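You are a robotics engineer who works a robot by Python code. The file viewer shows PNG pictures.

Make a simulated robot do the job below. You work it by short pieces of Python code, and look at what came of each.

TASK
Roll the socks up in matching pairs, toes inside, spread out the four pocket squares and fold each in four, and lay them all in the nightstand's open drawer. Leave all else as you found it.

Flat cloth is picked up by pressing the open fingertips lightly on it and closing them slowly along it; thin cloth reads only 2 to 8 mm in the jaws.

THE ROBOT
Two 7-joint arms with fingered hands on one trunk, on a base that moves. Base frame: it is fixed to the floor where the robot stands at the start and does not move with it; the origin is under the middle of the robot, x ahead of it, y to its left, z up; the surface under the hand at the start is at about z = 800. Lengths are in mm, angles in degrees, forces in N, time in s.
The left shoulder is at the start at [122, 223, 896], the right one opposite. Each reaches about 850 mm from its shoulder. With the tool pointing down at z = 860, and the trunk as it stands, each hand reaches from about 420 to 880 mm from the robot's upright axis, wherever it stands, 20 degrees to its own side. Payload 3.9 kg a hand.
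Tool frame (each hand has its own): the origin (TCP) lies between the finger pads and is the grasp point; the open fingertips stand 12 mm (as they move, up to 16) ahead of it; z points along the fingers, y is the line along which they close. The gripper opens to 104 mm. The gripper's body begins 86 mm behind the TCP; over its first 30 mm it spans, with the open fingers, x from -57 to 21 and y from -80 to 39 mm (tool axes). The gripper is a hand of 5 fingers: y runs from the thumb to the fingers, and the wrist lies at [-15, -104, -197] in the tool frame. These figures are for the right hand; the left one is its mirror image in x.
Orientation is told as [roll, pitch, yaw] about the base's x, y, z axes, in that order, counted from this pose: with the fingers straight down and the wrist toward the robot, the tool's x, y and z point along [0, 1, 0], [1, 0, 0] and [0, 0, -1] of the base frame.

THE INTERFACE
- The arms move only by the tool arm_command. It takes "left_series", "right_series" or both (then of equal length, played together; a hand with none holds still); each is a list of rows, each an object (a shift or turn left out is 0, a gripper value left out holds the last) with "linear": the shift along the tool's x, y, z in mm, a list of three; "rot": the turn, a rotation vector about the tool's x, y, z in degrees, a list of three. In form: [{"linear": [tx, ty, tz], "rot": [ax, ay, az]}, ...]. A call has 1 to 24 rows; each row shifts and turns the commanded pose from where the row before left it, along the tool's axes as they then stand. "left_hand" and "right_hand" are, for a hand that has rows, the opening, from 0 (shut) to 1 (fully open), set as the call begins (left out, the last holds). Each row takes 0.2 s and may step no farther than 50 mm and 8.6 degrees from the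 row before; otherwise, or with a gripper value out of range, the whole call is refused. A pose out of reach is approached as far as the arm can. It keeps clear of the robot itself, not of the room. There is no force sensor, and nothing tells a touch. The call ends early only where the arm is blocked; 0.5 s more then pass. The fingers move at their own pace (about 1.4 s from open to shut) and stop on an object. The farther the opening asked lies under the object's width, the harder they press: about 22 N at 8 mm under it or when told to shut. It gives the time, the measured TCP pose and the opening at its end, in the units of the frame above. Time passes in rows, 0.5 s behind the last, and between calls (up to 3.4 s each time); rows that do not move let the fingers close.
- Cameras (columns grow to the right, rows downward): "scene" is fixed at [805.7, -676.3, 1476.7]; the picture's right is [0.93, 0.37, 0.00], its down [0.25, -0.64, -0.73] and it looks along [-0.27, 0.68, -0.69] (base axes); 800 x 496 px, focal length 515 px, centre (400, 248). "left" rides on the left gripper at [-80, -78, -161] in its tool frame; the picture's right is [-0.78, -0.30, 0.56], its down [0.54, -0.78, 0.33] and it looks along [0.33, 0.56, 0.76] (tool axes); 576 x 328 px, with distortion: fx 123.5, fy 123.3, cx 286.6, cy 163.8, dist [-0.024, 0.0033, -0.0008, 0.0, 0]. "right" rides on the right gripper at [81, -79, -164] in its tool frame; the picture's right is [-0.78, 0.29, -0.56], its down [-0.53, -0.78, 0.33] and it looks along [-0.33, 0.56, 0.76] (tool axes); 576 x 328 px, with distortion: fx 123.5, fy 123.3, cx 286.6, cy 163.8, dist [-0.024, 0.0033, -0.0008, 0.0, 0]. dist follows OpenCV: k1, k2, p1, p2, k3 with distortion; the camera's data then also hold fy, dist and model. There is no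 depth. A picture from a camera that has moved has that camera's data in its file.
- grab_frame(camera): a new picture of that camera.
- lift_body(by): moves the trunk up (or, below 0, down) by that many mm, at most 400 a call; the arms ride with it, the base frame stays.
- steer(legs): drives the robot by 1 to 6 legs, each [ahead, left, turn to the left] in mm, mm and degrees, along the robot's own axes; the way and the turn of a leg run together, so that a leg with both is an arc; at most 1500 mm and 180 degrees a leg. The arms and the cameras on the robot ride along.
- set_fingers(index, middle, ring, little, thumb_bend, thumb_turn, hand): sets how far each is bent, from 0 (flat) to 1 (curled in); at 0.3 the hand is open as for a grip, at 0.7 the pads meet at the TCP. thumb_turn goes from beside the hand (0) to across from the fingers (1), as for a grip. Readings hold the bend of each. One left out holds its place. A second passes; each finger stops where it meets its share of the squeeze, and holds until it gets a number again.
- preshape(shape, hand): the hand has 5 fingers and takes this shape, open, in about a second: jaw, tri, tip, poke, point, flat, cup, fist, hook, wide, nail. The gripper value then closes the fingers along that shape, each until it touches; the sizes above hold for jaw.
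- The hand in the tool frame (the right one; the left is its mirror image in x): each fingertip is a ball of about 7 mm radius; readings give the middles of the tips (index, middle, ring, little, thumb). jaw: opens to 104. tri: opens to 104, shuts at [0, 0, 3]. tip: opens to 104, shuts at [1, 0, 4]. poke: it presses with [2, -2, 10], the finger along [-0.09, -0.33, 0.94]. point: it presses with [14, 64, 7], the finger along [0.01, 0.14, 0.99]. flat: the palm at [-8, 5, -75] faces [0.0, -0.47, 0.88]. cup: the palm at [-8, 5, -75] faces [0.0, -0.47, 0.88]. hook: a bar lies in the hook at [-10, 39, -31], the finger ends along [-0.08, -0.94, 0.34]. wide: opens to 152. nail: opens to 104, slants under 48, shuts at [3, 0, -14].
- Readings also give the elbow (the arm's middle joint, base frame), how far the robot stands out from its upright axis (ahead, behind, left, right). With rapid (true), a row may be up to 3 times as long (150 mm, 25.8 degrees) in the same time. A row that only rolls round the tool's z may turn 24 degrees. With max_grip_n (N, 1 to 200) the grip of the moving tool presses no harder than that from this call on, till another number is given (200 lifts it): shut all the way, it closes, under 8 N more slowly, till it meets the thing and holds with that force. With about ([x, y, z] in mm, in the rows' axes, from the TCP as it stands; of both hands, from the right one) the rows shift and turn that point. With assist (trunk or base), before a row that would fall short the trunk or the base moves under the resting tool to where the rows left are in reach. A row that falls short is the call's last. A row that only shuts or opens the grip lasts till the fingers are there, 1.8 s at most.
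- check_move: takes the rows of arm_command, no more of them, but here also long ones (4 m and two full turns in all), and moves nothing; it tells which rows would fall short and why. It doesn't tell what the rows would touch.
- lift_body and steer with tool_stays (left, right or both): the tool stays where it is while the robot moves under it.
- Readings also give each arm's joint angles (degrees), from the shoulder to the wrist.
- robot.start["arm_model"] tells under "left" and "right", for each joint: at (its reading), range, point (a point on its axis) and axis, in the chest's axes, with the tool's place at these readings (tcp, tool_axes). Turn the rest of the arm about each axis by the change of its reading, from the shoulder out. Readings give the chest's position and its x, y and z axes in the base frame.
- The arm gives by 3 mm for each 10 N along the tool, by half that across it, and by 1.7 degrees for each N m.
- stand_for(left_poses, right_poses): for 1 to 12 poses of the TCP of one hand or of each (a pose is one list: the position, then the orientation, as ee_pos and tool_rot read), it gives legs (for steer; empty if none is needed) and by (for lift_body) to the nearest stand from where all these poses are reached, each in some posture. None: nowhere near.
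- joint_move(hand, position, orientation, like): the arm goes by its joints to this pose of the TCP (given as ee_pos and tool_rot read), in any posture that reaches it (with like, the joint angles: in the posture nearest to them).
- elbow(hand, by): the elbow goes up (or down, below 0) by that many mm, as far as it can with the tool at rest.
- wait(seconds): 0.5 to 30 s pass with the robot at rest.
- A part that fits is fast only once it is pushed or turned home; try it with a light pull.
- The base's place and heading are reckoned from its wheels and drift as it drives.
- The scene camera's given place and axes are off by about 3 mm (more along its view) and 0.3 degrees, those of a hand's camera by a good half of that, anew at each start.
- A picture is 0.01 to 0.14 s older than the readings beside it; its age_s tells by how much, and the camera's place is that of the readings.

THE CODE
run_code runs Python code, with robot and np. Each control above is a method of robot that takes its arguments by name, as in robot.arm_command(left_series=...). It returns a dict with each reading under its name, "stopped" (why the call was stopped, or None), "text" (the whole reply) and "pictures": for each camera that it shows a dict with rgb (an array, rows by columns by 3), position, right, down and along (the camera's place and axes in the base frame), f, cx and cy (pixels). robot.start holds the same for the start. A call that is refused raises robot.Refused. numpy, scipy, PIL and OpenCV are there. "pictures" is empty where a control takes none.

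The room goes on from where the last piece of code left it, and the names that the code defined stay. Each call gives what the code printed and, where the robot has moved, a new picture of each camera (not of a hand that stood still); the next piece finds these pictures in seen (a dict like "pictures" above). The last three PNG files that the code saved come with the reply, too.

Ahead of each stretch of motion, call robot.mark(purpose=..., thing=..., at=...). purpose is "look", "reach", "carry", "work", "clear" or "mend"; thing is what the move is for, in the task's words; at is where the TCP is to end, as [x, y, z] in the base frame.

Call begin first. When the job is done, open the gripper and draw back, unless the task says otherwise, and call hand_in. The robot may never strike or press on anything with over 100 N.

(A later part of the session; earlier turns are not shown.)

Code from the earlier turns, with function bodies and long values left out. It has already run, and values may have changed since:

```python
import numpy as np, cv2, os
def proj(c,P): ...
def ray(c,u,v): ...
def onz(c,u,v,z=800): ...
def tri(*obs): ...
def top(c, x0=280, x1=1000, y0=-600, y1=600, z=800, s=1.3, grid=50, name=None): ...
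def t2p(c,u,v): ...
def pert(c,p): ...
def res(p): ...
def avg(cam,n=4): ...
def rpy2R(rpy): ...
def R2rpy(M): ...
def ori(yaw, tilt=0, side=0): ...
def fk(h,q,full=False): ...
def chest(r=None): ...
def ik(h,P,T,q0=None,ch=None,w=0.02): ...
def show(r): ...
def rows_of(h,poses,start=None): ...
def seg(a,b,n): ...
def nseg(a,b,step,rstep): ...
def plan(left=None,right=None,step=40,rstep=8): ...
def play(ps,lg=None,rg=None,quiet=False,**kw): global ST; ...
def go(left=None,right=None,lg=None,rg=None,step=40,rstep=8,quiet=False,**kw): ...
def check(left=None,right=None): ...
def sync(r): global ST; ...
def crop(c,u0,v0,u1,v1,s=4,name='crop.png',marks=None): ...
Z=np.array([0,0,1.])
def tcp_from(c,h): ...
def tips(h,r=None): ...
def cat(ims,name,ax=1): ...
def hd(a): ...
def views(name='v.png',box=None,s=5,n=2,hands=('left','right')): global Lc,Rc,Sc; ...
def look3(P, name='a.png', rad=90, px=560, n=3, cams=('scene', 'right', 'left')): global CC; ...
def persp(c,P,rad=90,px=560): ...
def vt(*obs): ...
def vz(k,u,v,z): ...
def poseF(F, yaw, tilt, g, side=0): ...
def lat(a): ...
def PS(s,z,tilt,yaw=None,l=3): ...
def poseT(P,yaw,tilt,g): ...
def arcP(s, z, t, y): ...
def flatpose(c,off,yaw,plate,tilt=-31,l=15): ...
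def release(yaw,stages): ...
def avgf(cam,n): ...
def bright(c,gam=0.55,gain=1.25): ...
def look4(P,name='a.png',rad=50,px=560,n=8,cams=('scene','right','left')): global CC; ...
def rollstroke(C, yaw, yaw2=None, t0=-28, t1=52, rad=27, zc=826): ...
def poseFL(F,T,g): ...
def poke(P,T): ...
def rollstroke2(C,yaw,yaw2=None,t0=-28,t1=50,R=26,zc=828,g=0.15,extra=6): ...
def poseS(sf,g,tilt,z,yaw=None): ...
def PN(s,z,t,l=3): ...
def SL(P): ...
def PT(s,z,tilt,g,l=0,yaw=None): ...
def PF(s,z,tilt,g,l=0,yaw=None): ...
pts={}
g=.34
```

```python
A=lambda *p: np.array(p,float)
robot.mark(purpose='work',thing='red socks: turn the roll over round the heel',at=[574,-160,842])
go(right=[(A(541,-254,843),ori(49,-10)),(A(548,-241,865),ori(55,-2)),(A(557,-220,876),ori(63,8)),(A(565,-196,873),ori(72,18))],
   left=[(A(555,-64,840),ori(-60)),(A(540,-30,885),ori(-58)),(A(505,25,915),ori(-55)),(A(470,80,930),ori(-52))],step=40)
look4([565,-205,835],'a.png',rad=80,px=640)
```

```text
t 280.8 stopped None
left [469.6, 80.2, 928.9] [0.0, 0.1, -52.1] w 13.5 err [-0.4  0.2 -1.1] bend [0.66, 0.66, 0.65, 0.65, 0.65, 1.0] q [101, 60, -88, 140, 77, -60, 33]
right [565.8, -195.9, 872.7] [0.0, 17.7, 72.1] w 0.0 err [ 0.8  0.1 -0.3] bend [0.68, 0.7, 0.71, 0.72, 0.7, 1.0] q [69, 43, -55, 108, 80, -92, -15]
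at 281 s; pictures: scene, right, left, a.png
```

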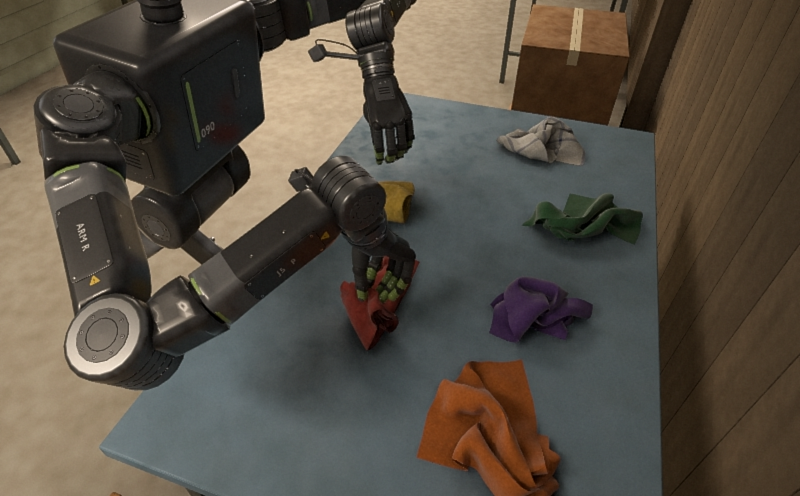

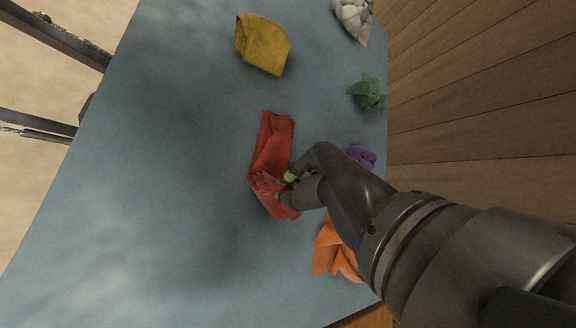

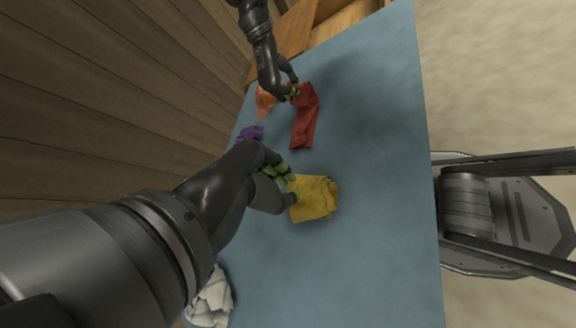

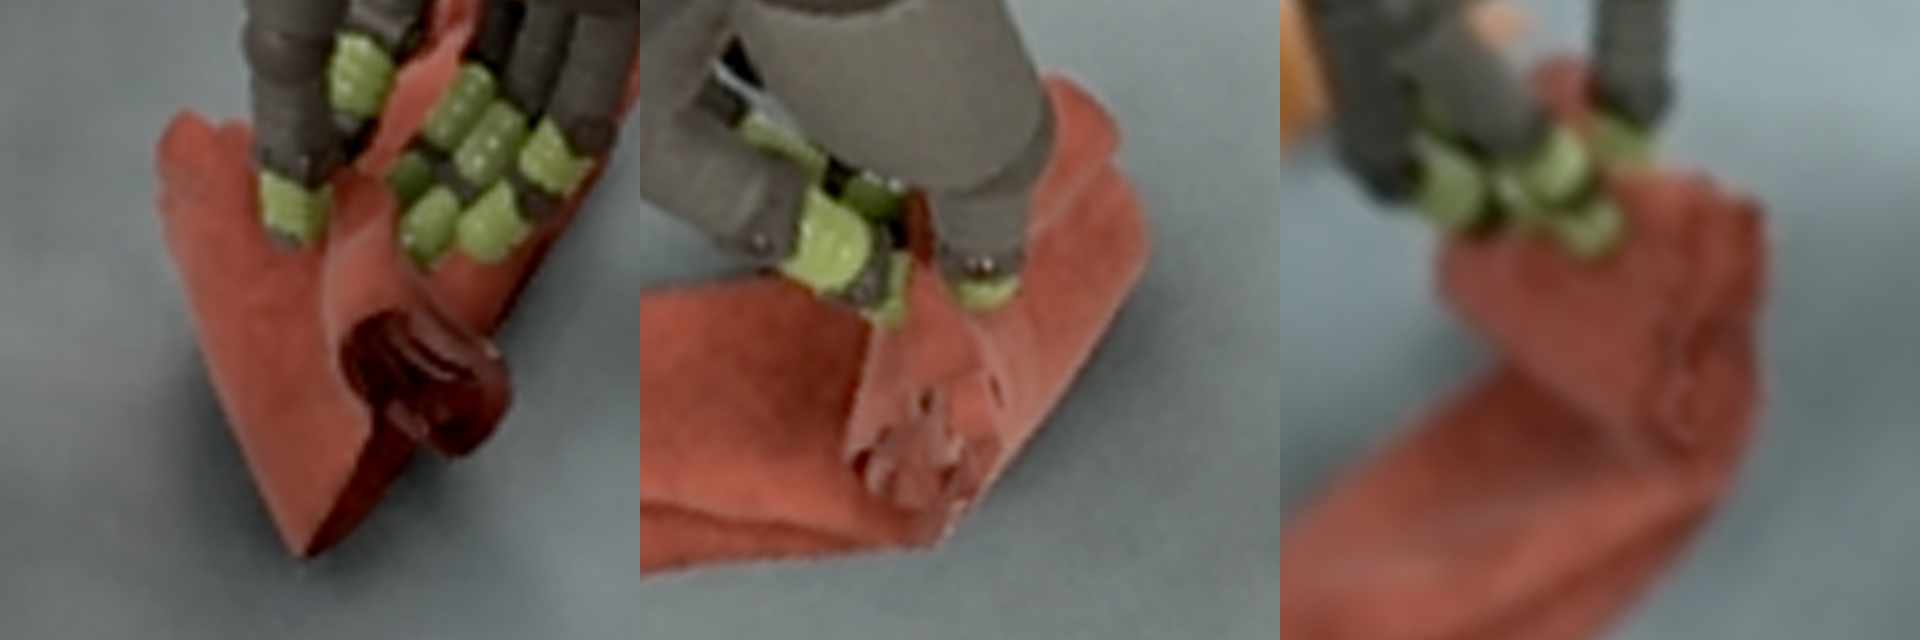

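```python
go(right=[(A(565,-194,858),ori(75,22)),(A(568,-180,849),ori(80,29)),(A(569,-164,838),ori(86,36))],step=20)
print(tips('right').round(1))
look4([565,-185,820],'a.png',rad=80,px=640)
```

```text
t 282.8 stopped None
left [469.5, 81.0, 928.8] [0.0, 0.1, -52.1] w 13.5 err [-0.5  1.  -1.2] bend [0.66, 0.66, 0.65, 0.65, 0.65, 1.0] q [101, 60, -88, 140, 77, -60, 33]
right [569.9, -163.5, 837.6] [0.1, 36.0, 86.1] w 0.0 err [ 0.9  0.5 -0.4] bend [0.68, 0.7, 0.71, 0.72, 0.7, 1.0] q [74, 28, -68, 99, 72, -103, -21]
[[ 563.8 -163.1  833. ]
 [ 580.9 -160.7  831.3]
 [ 596.5 -166.1  836.8]
 [ 613.3 -156.8  847.3]
 [ 569.9 -176.5  842.8]]
at 283 s; pictures: scene, right, a.png
```

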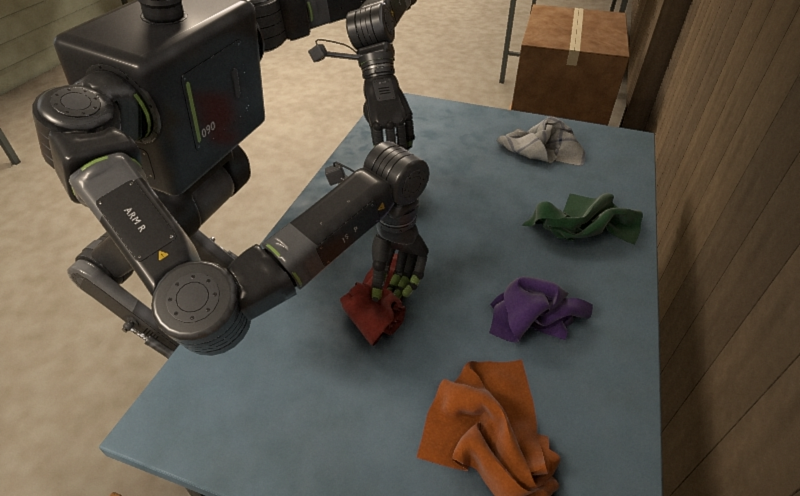

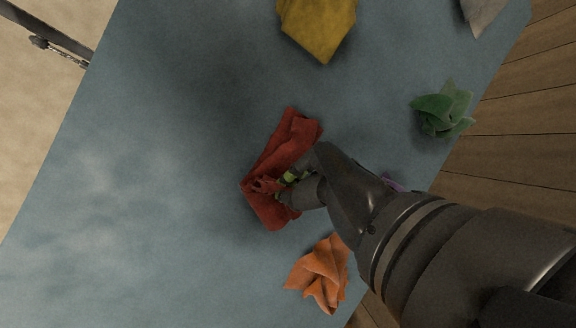

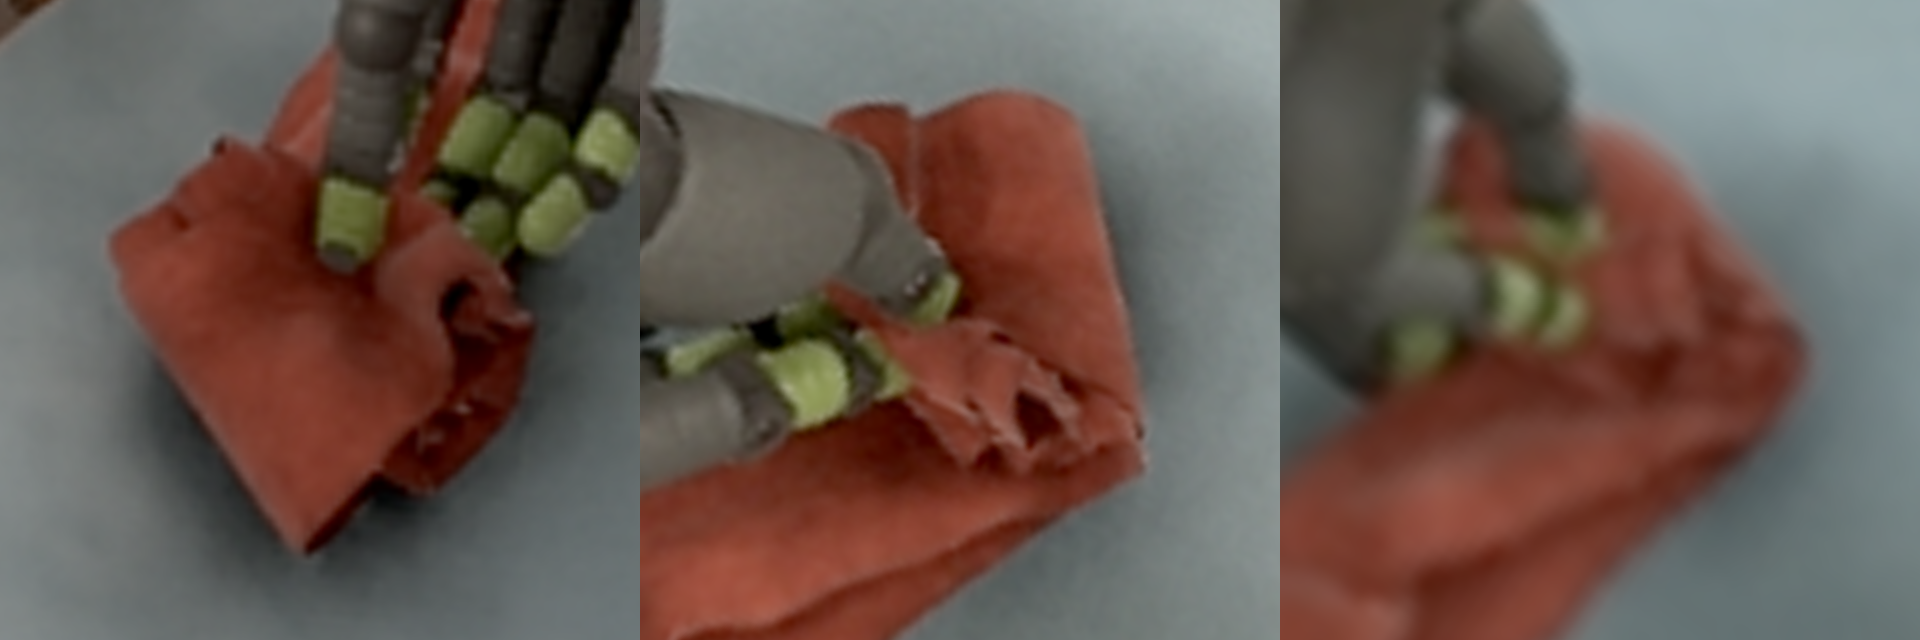

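```python
for n,obs in dict(rearO=(('scene',305,548),('right',1075,110)),rearI=(('scene',110,240),('right',1145,465),('left',1805,350)),
  coreO=(('scene',425,490),('right',905,108)),coreO2=(('scene',532,320),('left',1450,140)),coreI=(('scene',222,140),('right',1020,472)),coreI2=(('right',968,468),('left',1630,335))).items():
    p,e=vt(*obs);print(n,p,e)
cat([top(CC['right'],460,660,-300,20,z=815,s=2.8,grid=25),top(CC['scene'],460,660,-300,20,z=815,s=2.8,grid=25)],'t.png')
```

```text
rearO [ 594.3 -250.7  822.4] [0.9, 0.9]
rearI [ 509.6 -192.1  830.9] [0.8, 1.7, 1.4]
coreO [ 617.5 -217.4  823.3] [8.1, 8.1]
coreO2 [ 619.4 -188.7  851.4] [3.3, 3.3]
coreI [ 523.9 -163.9  845.8] [3.0, 3.0]
coreI2 [ 530.5 -155.3  849.9] [3.5, 3.5]
at 283 s; pictures: t.png
```

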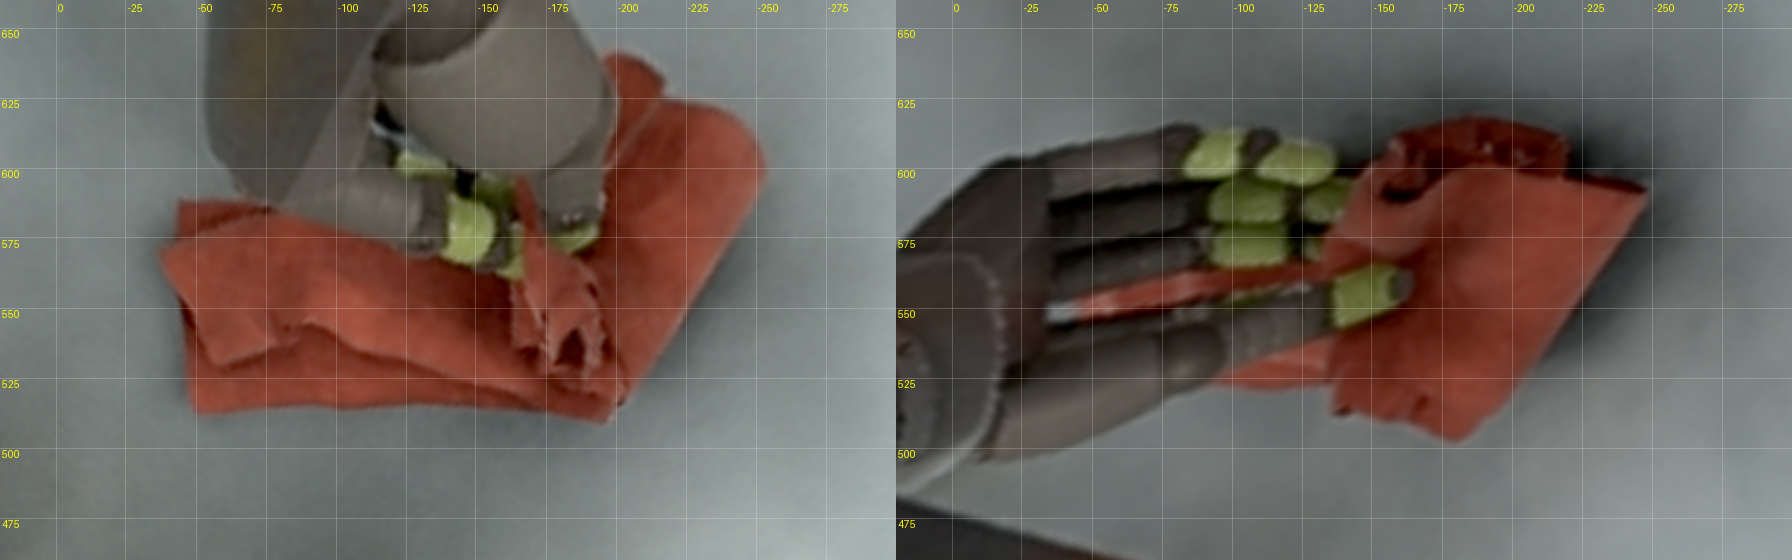

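```python
go(right=[(A(562,-158,843),ori(87,36)),(A(555,-151,834),ori(88,38))],step=12,quiet=True)
print(tips('right').round(1))
robot.mark(purpose='clear',thing='red socks: let go of the roll',at=[556,-130,872])
release(88,[(.2,[(0,840,32,.2),(0,840,25,.2),(0,839,18,.2)]),(.55,[(0,839,11,.4),(1,840,4,.55),(2,852,-2,.55),(2,870,-6,.55)])])
look4([555,-175,820],'a.png',rad=85,px=640)
```

```text
[[ 549.7 -151.4  828.9]
 [ 566.7 -148.6  827.1]
 [ 582.4 -153.3  832.7]
 [ 599.  -143.1  842.8]
 [ 556.2 -164.2  839.2]]
t 286.5 stopped None
left [469.7, 80.6, 928.7] [0.0, 0.2, -52.1] w 13.5 err [-0.3  0.6 -1.3] bend [0.66, 0.66, 0.65, 0.65, 0.65, 1.0] q [100, 60, -88, 140, 77, -60, 33]
right [558.7, -126.9, 876.1] [0.2, -6.1, 87.9] w 55.4 err [ 1.2 -0.2 -0.7] bend [0.48, 0.48, 0.48, 0.48, 0.49, 1.0] q [62, 43, -51, 107, 95, -74, -36]
[[ 554.   -89.9  876.1]
 [ 571.3  -90.8  876. ]
 [ 587.7  -92.4  879.6]
 [ 602.1  -91.2  892.7]
 [ 557.7 -162.6  868.7]]
at 287 s; pictures: scene, right, a.png
```

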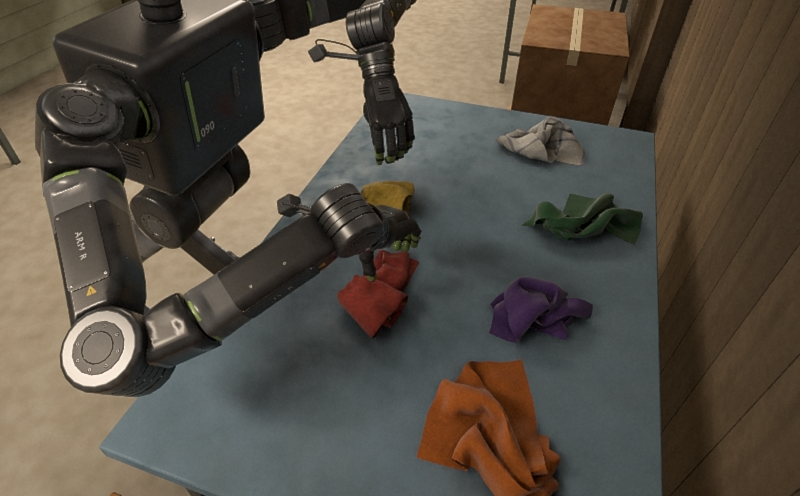

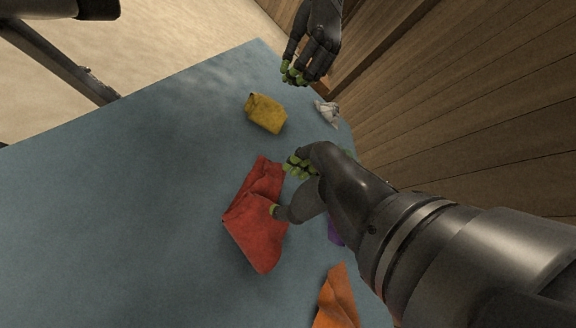

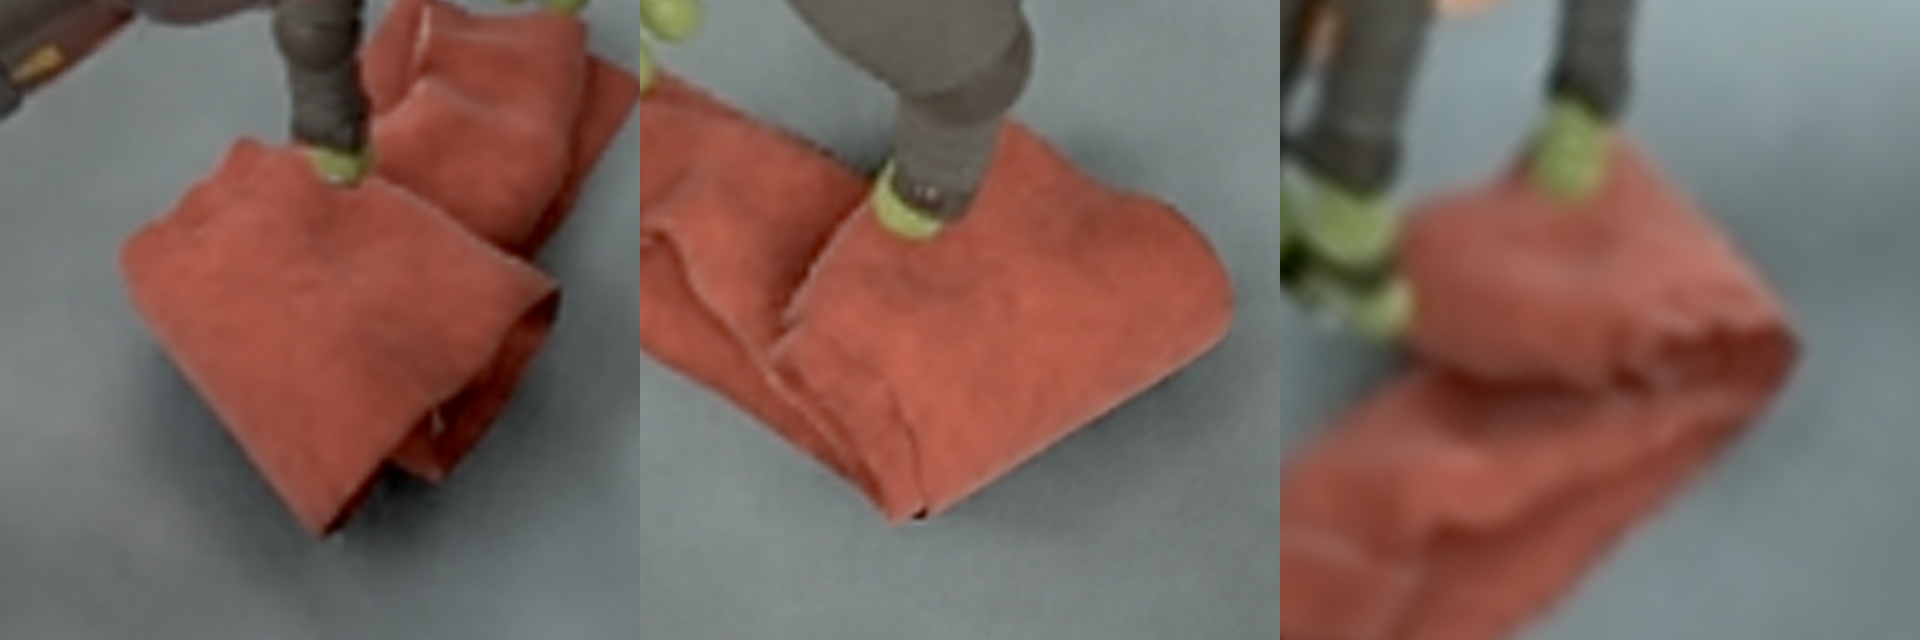

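```python
for n,obs in dict(rearO=(('scene',322,532),('right',1232,305)),rearI=(('scene',122,255),('right',895,520),('left',1802,350)),
  frontO=(('scene',556,290),('right',1005,122)),frontI=(('scene',242,140),('right',775,355),('left',1620,365))).items():
    p,e=vt(*obs);print(n,p,e)
cat([top(CC['right'],460,660,-300,20,z=808,s=2.8,grid=25),top(CC['scene'],460,660,-300,20,z=808,s=2.8,grid=25)],'t.png')
look4([555,-130,815],'a.png',rad=130,px=640)
```

```text
rearO [ 589.5 -238.1  824.2] [2.3, 2.3]
rearI [ 500.7 -186.6  829.1] [1.3, 1.3, 0.3]
frontO [ 610.3 -156.3  836. ] [5.1, 5.1]
frontI [ 519.7 -144.1  842.7] [3.4, 2.6, 5.6]
at 287 s; pictures: t.png, a.png
```

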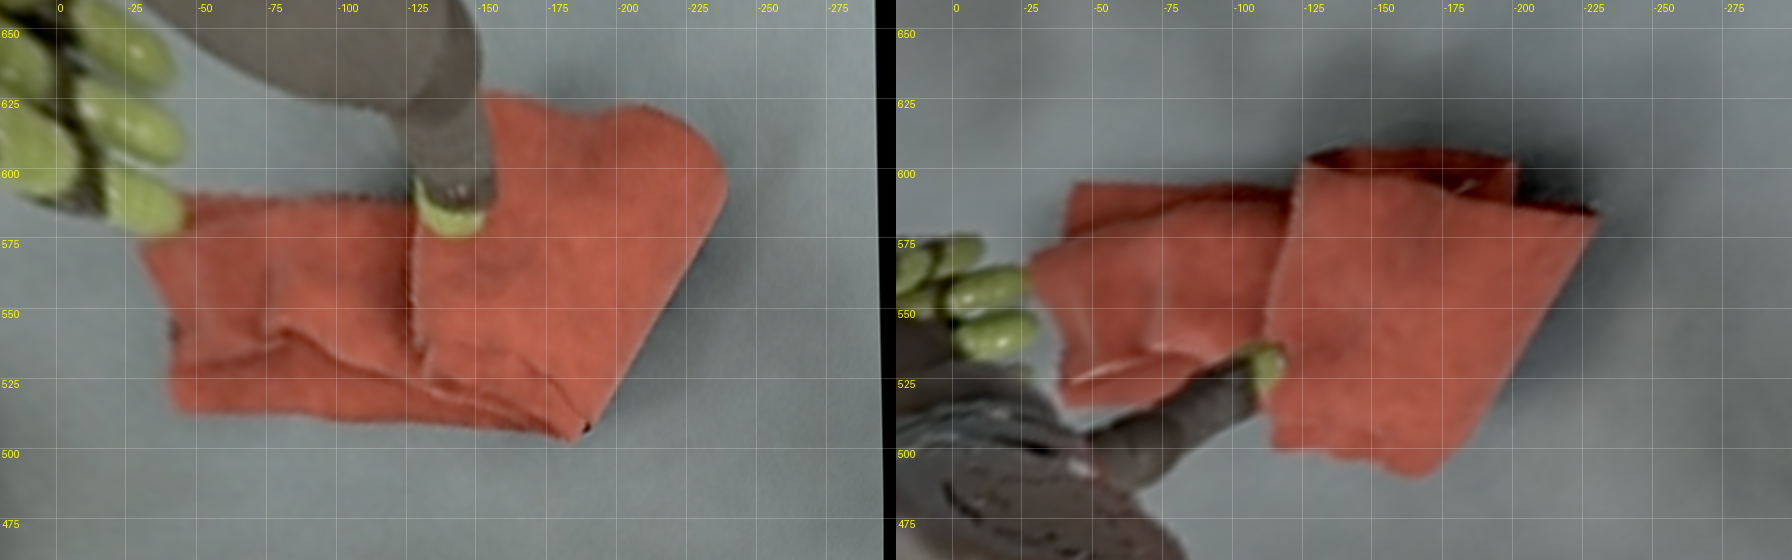

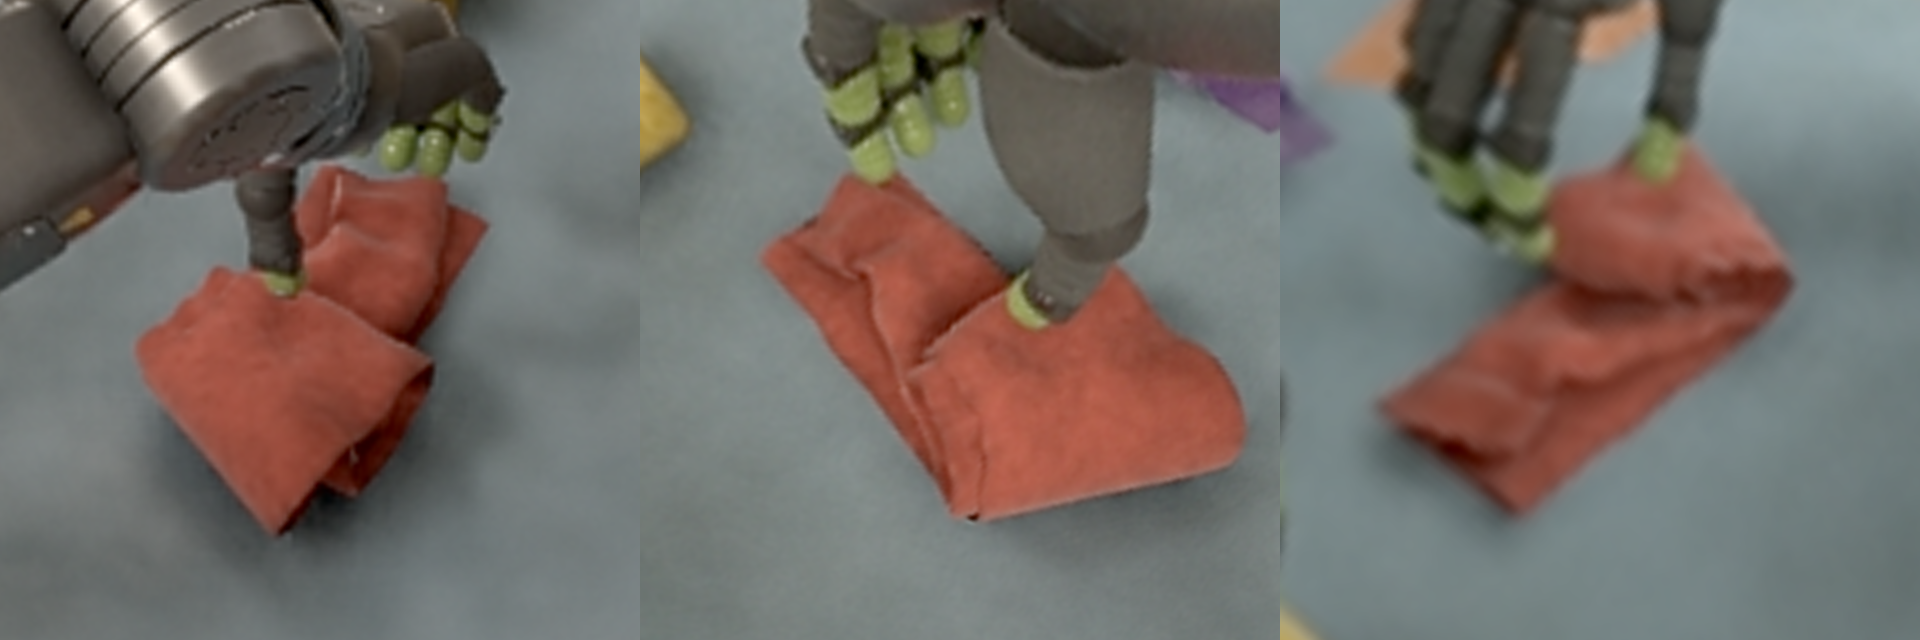

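```python
O=np.array([547,-213,0.]);yw=65
g=.36
robot.mark(purpose='reach',thing='red socks: rear of the roll',at=PT(-11,810,-12,g,0)[0].round().tolist())
go(right=[PT(18,874,-9,g,0,yaw=76),PT(-12,852,-12,g,0),PT(-12,824,-13,g,0),PT(-11,810.5,-14,g,0)],rg=g,step=[30,25,14,7])
print(tips('right').round(1))
robot.mark(purpose='work',thing='red socks: turn the roll over',at=[552,-90,840])
play(dict(right=[PT(s,z,t,gg,0) for s,z,t,gg in [(-6,810.5,-15,.26),(1,811,-17,.14),(5,812,-18,.08),(5,813,-18,.08)]]),rg=0,max_grip_n=9)
go(right=[(A(552,-197,845),ori(67,-11)),(A(552,-183,869),ori(73,-3)),(A(552,-160,882),ori(81,7)),(A(552,-135,879),ori(88,16))],step=30)
look4([555,-145,840],'a.png',rad=80,px=640)
```

```text
t 288.7 stopped None
left [469.2, 80.0, 929.3] [0.0, 0.2, -52.1] w 13.5 err [-0.8  0.  -0.7] bend [0.66, 0.66, 0.65, 0.65, 0.65, 1.0] q [100, 60, -88, 140, 77, -60, 33]
right [553.3, -201.3, 821.1] [0.0, -14.2, 65.0] w 38.9 err [ 0.5 -0.7  1.3] bend [0.56, 0.56, 0.56, 0.55, 0.55, 1.0] q [42, 62, -46, 116, 90, -47, -30]
[[ 558.7 -175.   824.2]
 [ 574.5 -183.3  824.2]
 [ 588.  -189.1  827.1]
 [ 601.8 -196.4  841. ]
 [ 542.6 -224.6  812.7]]
t 290.1 stopped None
left [469.2, 80.3, 929.4] [0.0, 0.1, -52.1] w 13.5 err [-0.8  0.3 -0.6] bend [0.66, 0.66, 0.65, 0.65, 0.65, 1.0] q [100, 60, -88, 140, 77, -60, 33]
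right [554.4, -199.4, 822.1] [-0.3, -18.5, 64.9] w 13.2 err [ 1.  -0.1  2.6] bend [0.62, 0.63, 0.69, 0.69, 0.65, 1.0] q [38, 63, -44, 115, 94, -43, -35]
t 292.0 stopped None
left [470.2, 81.2, 929.0] [0.0, 0.2, -52.1] w 13.5 err [ 0.2  1.2 -1. ] bend [0.66, 0.66, 0.65, 0.65, 0.65, 1.0] q [100, 60, -88, 140, 77, -60, 33]
right [553.3, -135.0, 878.3] [0.1, 16.0, 88.0] w 0.0 err [ 1.3  0.  -0.7] bend [0.67, 0.7, 0.71, 0.72, 0.7, 1.0] q [73, 36, -60, 107, 84, -90, -23]
at 292 s; pictures: scene, right, a.png
```

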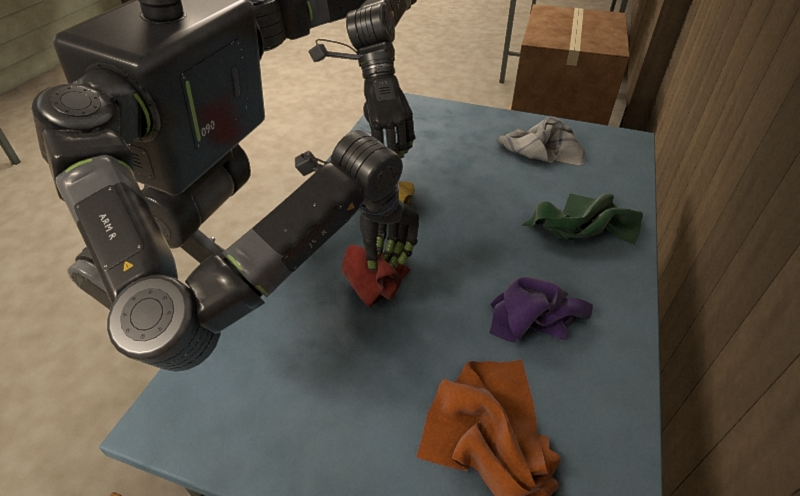

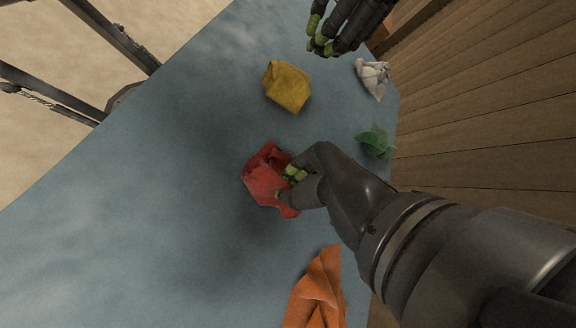

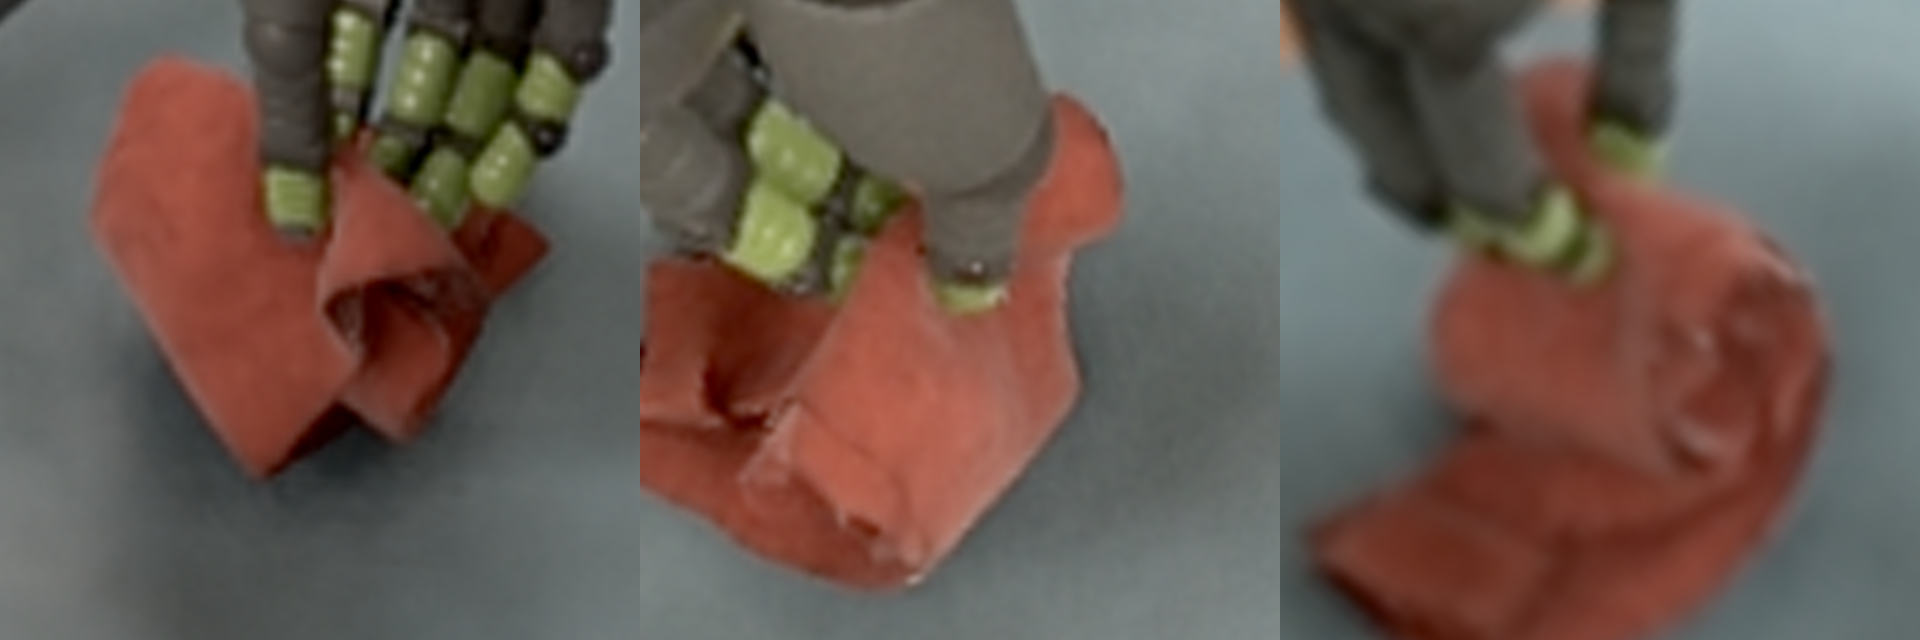

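```python
go(right=[(A(551,-130,865),ori(91,23)),(A(549,-112,855),ori(95,33)),(A(547,-90,842),ori(98,44))],step=20)
print(tips('right').round(1))
look4([552,-110,825],'a.png',rad=85,px=640)
cat([top(CC['right'],460,660,-240,40,z=808,s=2.8,grid=25),top(CC['left'],460,660,-240,40,z=808,s=2.8,grid=25)],'t.png')
```

```text
t 293.7 stopped None
left [469.8, 80.8, 929.2] [0.0, 0.1, -52.1] w 13.5 err [-0.2  0.8 -0.8] bend [0.66, 0.66, 0.65, 0.65, 0.65, 1.0] q [100, 60, -88, 140, 77, -60, 33]
right [547.6, -90.3, 841.8] [0.0, 44.0, 97.9] w 0.0 err [ 0.6 -0.3 -0.2] bend [0.67, 0.7, 0.71, 0.72, 0.7, 1.0] q [85, 15, -84, 96, 77, -101, -19]
[[ 542.3  -86.9  832.5]
 [ 559.3  -88.2  834.1]
 [ 575.2  -86.2  840.7]
 [ 587.3  -74.2  848.2]
 [ 548.3 -100.7  846. ]]
at 294 s; pictures: scene, right, a.png, t.png
```

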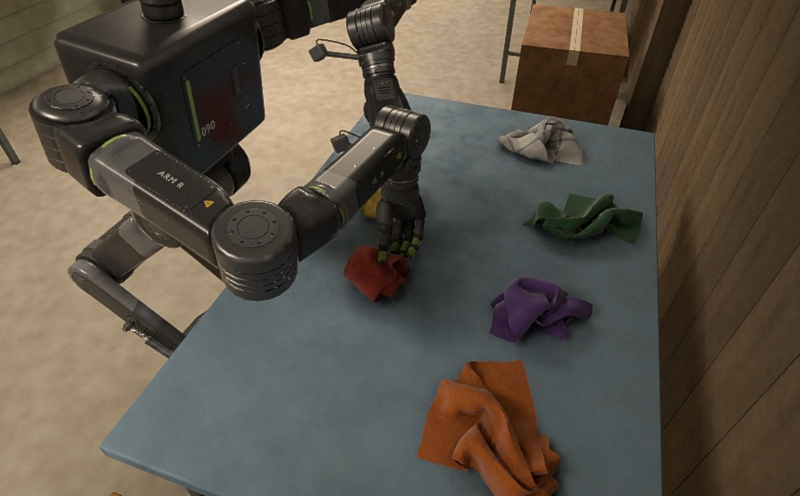

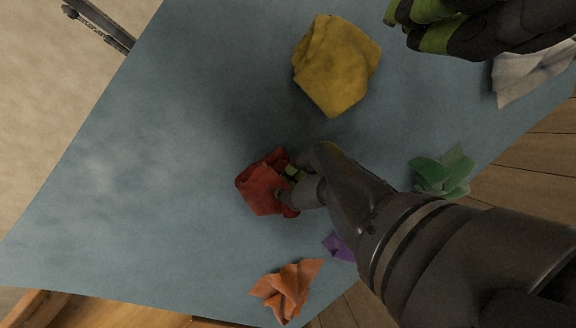

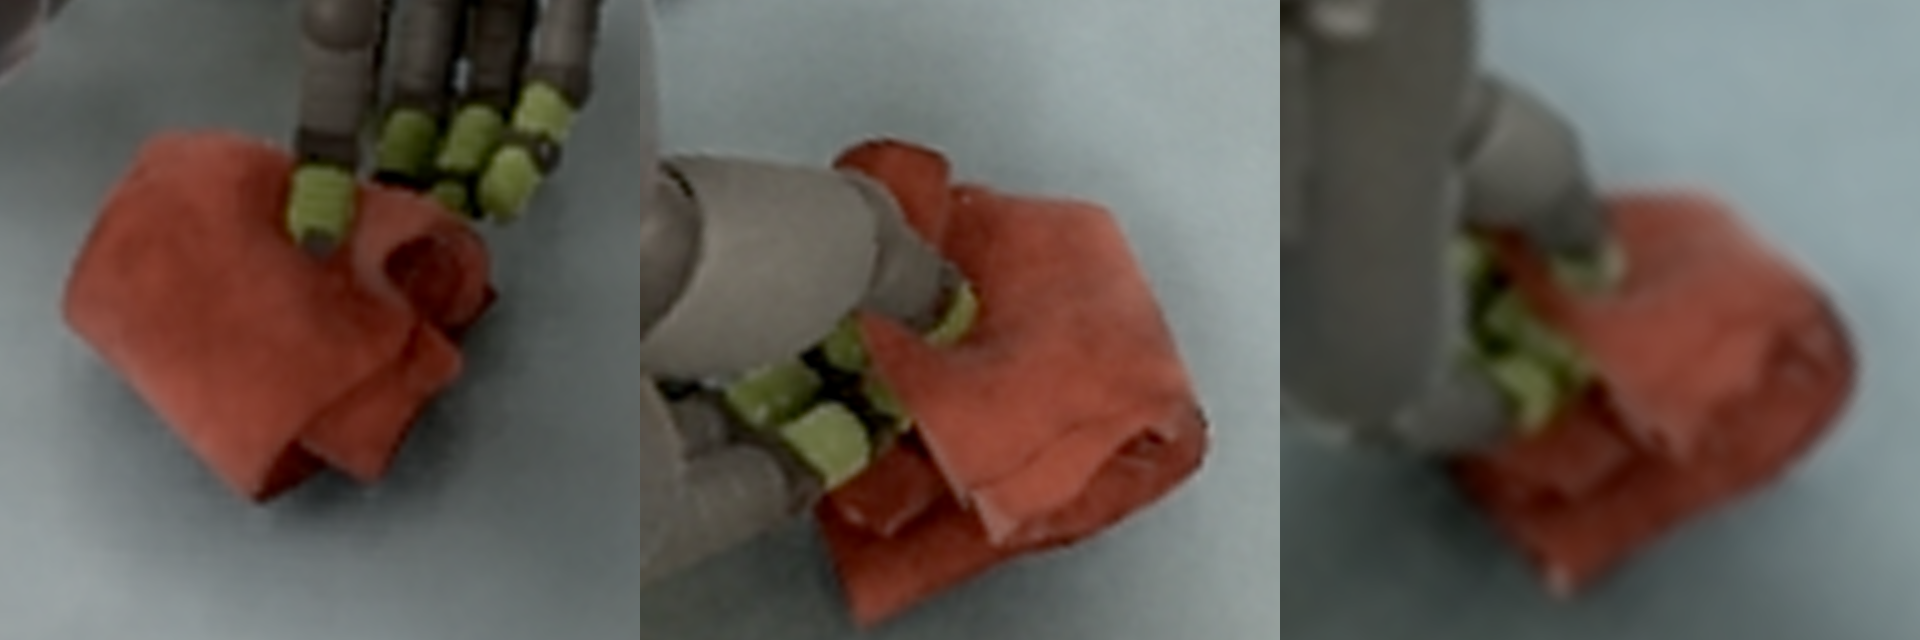

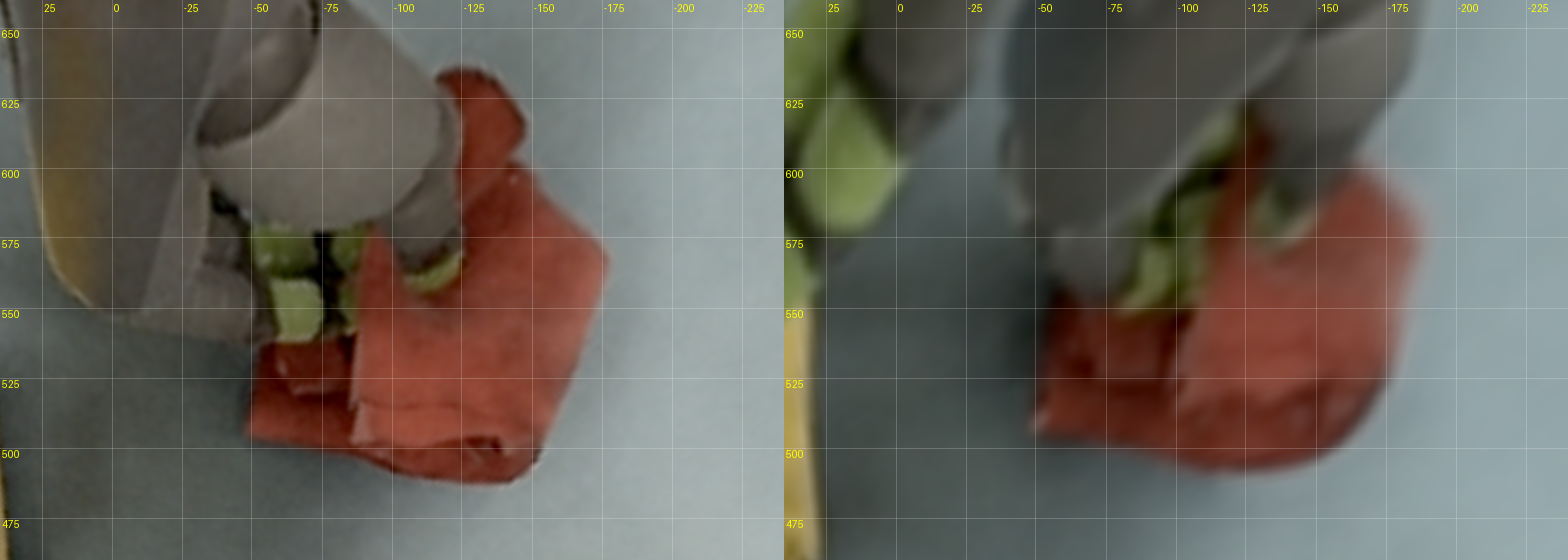

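```python
robot.mark(purpose='clear',thing='red socks: let go of the roll',at=[548,-85,882])
release(95,[(.2,[(0,846,38,.2),(0,844,30,.2),(0,842,23,.2)]),(.66,[(0,842,16,.4),(1,843,8,.6),(2,854,1,.66),(2,872,-6,.66)])])
look4([548,-115,825],'a.png',rad=85,px=640)
```

```text
t 296.5 stopped None
left [469.6, 80.2, 929.3] [0.0, 0.1, -52.1] w 13.5 err [-0.4  0.2 -0.7] bend [0.66, 0.66, 0.65, 0.65, 0.65, 1.0] q [100, 60, -88, 140, 77, -60, 33]
right [544.5, -58.5, 878.8] [-0.2, -6.1, 95.1] w 70.6 err [-0.1 -0.9 -0.6] bend [0.44, 0.44, 0.44, 0.44, 0.42, 0.99] q [68, 35, -59, 105, 94, -72, -34]
[[ 533.9  -18.5  879.6]
 [ 552.   -16.5  879.1]
 [ 568.9  -14.4  883.8]
 [ 582.6  -13.8  896.2]
 [ 548.6 -101.4  871.3]]
at 297 s; pictures: scene, right, a.png
```

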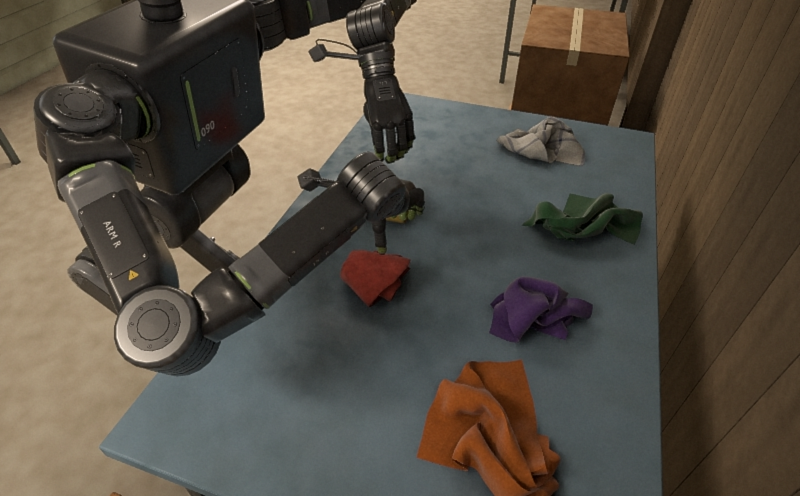

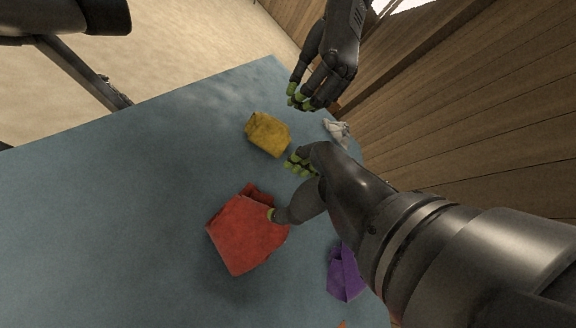

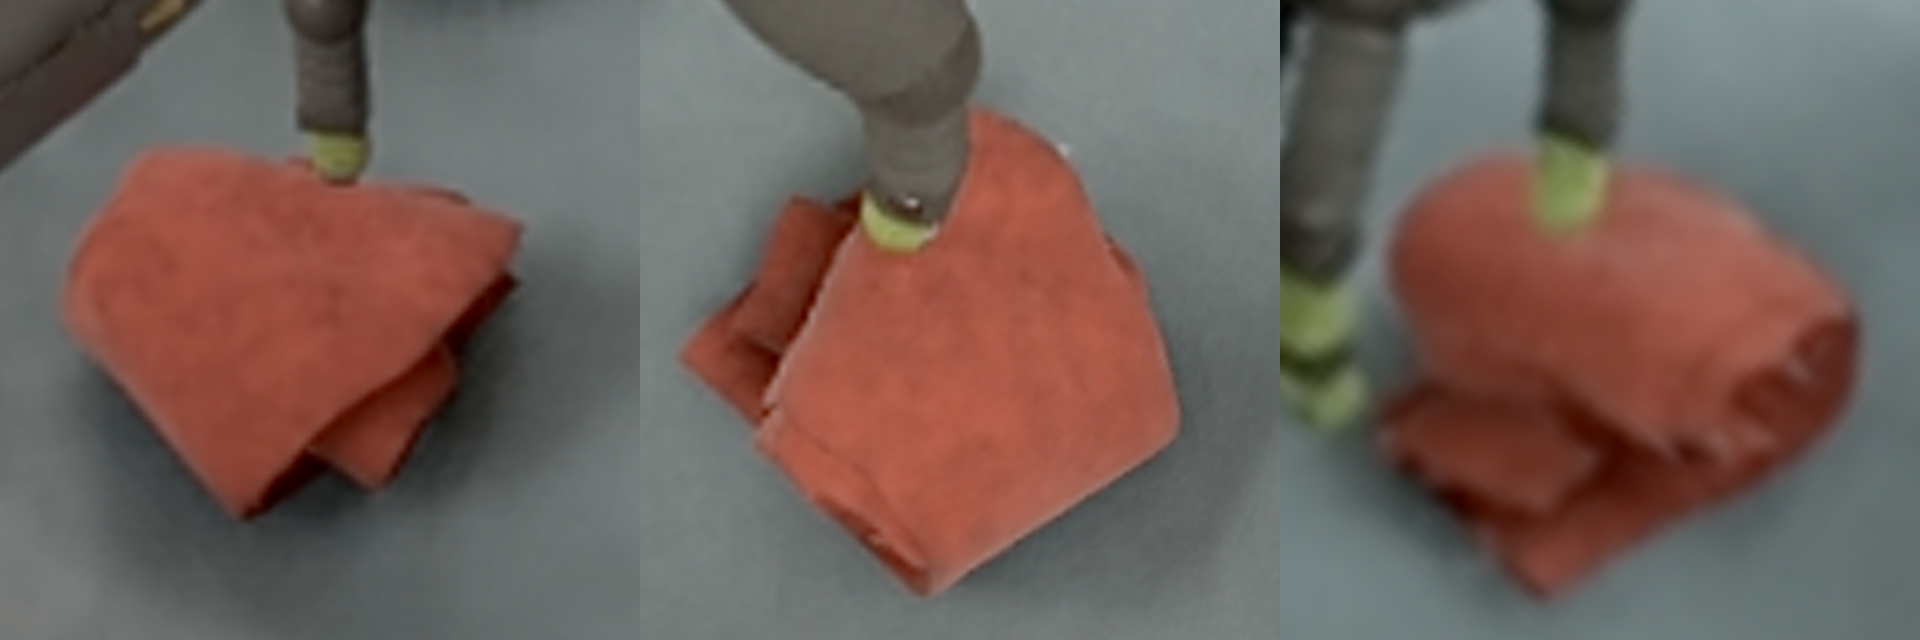

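```python
for n,obs in dict(rearO=(('scene',245,515),('right',1178,430)),rearI=(('scene',66,300),('right',928,595)),
  frontO=(('scene',522,228),('right',975,110)),frontI=(('right',757,438),('left',1675,455)),core=(('scene',378,490),('right',1135,265)),cuffI=(('right',682,355),('left',1545,598))).items():
    p,e=vt(*obs);print(n,p,e)
cat([top(CC['right'],460,660,-240,40,z=830,s=2.8,grid=25),top(CC['scene'],460,660,-240,40,z=830,s=2.8,grid=25)],'t.png')
```

```text
rearO [ 554.5 -177.7  814.8] [1.2, 1.2]
rearI [ 485.1 -143.1  831.3] [1.8, 1.8]
frontO [592.6 -91.8 853.6] [3.4, 3.4]
frontI [496.5 -88.2 831.2] [2.8, 2.8]
core [ 586.2 -151.6  817.5] [5.3, 5.3]
cuffI [505.5 -49.  808.3] [0.1, 0.1]
at 297 s; pictures: t.png
```

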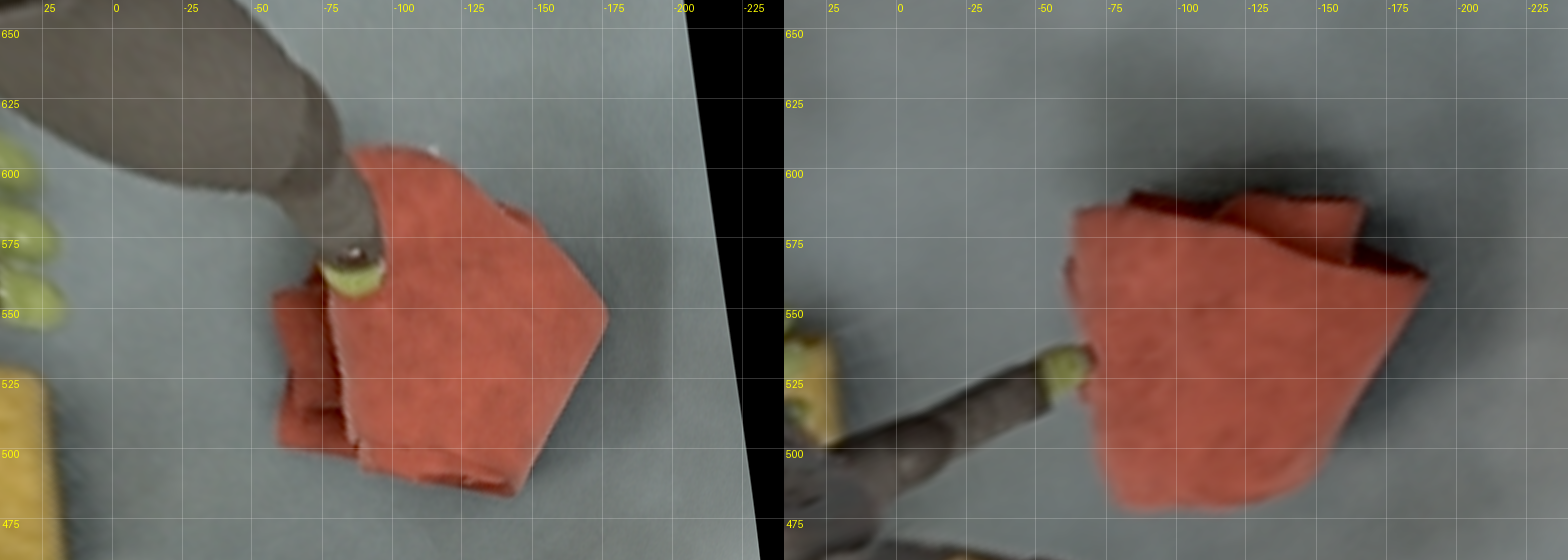

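```python
O=np.array([532,-166,0.]);yw=80
g=.76
robot.mark(purpose='reach',thing='red socks: whole roll',at=PT(-10,811,-17,g,0)[0].round().tolist())
go(right=[PT(25,874,-10,g,0,yaw=88),PT(-11,850,-15,g,0),PT(-11,825,-17,g,0),PT(-10,811,-18,g,0)],rg=g,step=[30,25,14,8])
print(tips('right').round(1))
robot.mark(purpose='work',thing='red socks: roll onto the cuffs',at=[545,-80,832])
C=O+hd(80)*36
ps=[(C+Z*z,ori(80,t)) for z,t in [(827,-21),(826,-25),(826,-28),(827,-28)]]
play(dict(right=ps),rg=.2,max_grip_n=7)
look4([540,-125,825],'a.png',rad=85,px=640)
```

```text
t 299.5 stopped None
left [469.7, 80.1, 929.2] [0.0, 0.2, -52.1] w 13.5 err [-0.3  0.1 -0.8] bend [0.66, 0.66, 0.65, 0.65, 0.65, 1.0] q [100, 60, -88, 140, 77, -60, 33]
right [538.8, -133.5, 827.3] [-0.1, -18.2, 79.8] w 79.9 err [ 0.9 -0.8 -1.1] bend [0.4, 0.4, 0.4, 0.43, 0.39, 0.99] q [48, 54, -52, 113, 98, -51, -42]
[[ 540.5  -88.6  838.3]
 [ 557.5  -90.9  838. ]
 [ 574.3  -94.1  841.5]
 [ 586.5 -103.7  853.5]
 [ 530.8 -176.7  809.5]]
t 300.8 stopped None
left [469.7, 80.1, 929.3] [0.0, 0.2, -52.1] w 13.5 err [-0.3  0.1 -0.7] bend [0.66, 0.66, 0.65, 0.65, 0.65, 1.0] q [100, 60, -88, 140, 77, -60, 33]
right [539.5, -131.0, 826.7] [0.0, -28.1, 79.7] w 27.1 err [ 1.2 -0.5 -0.3] bend [0.6, 0.61, 0.63, 0.64, 0.58, 1.0] q [40, 54, -46, 111, 109, -46, -56]
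at 301 s; pictures: scene, right, a.png
```

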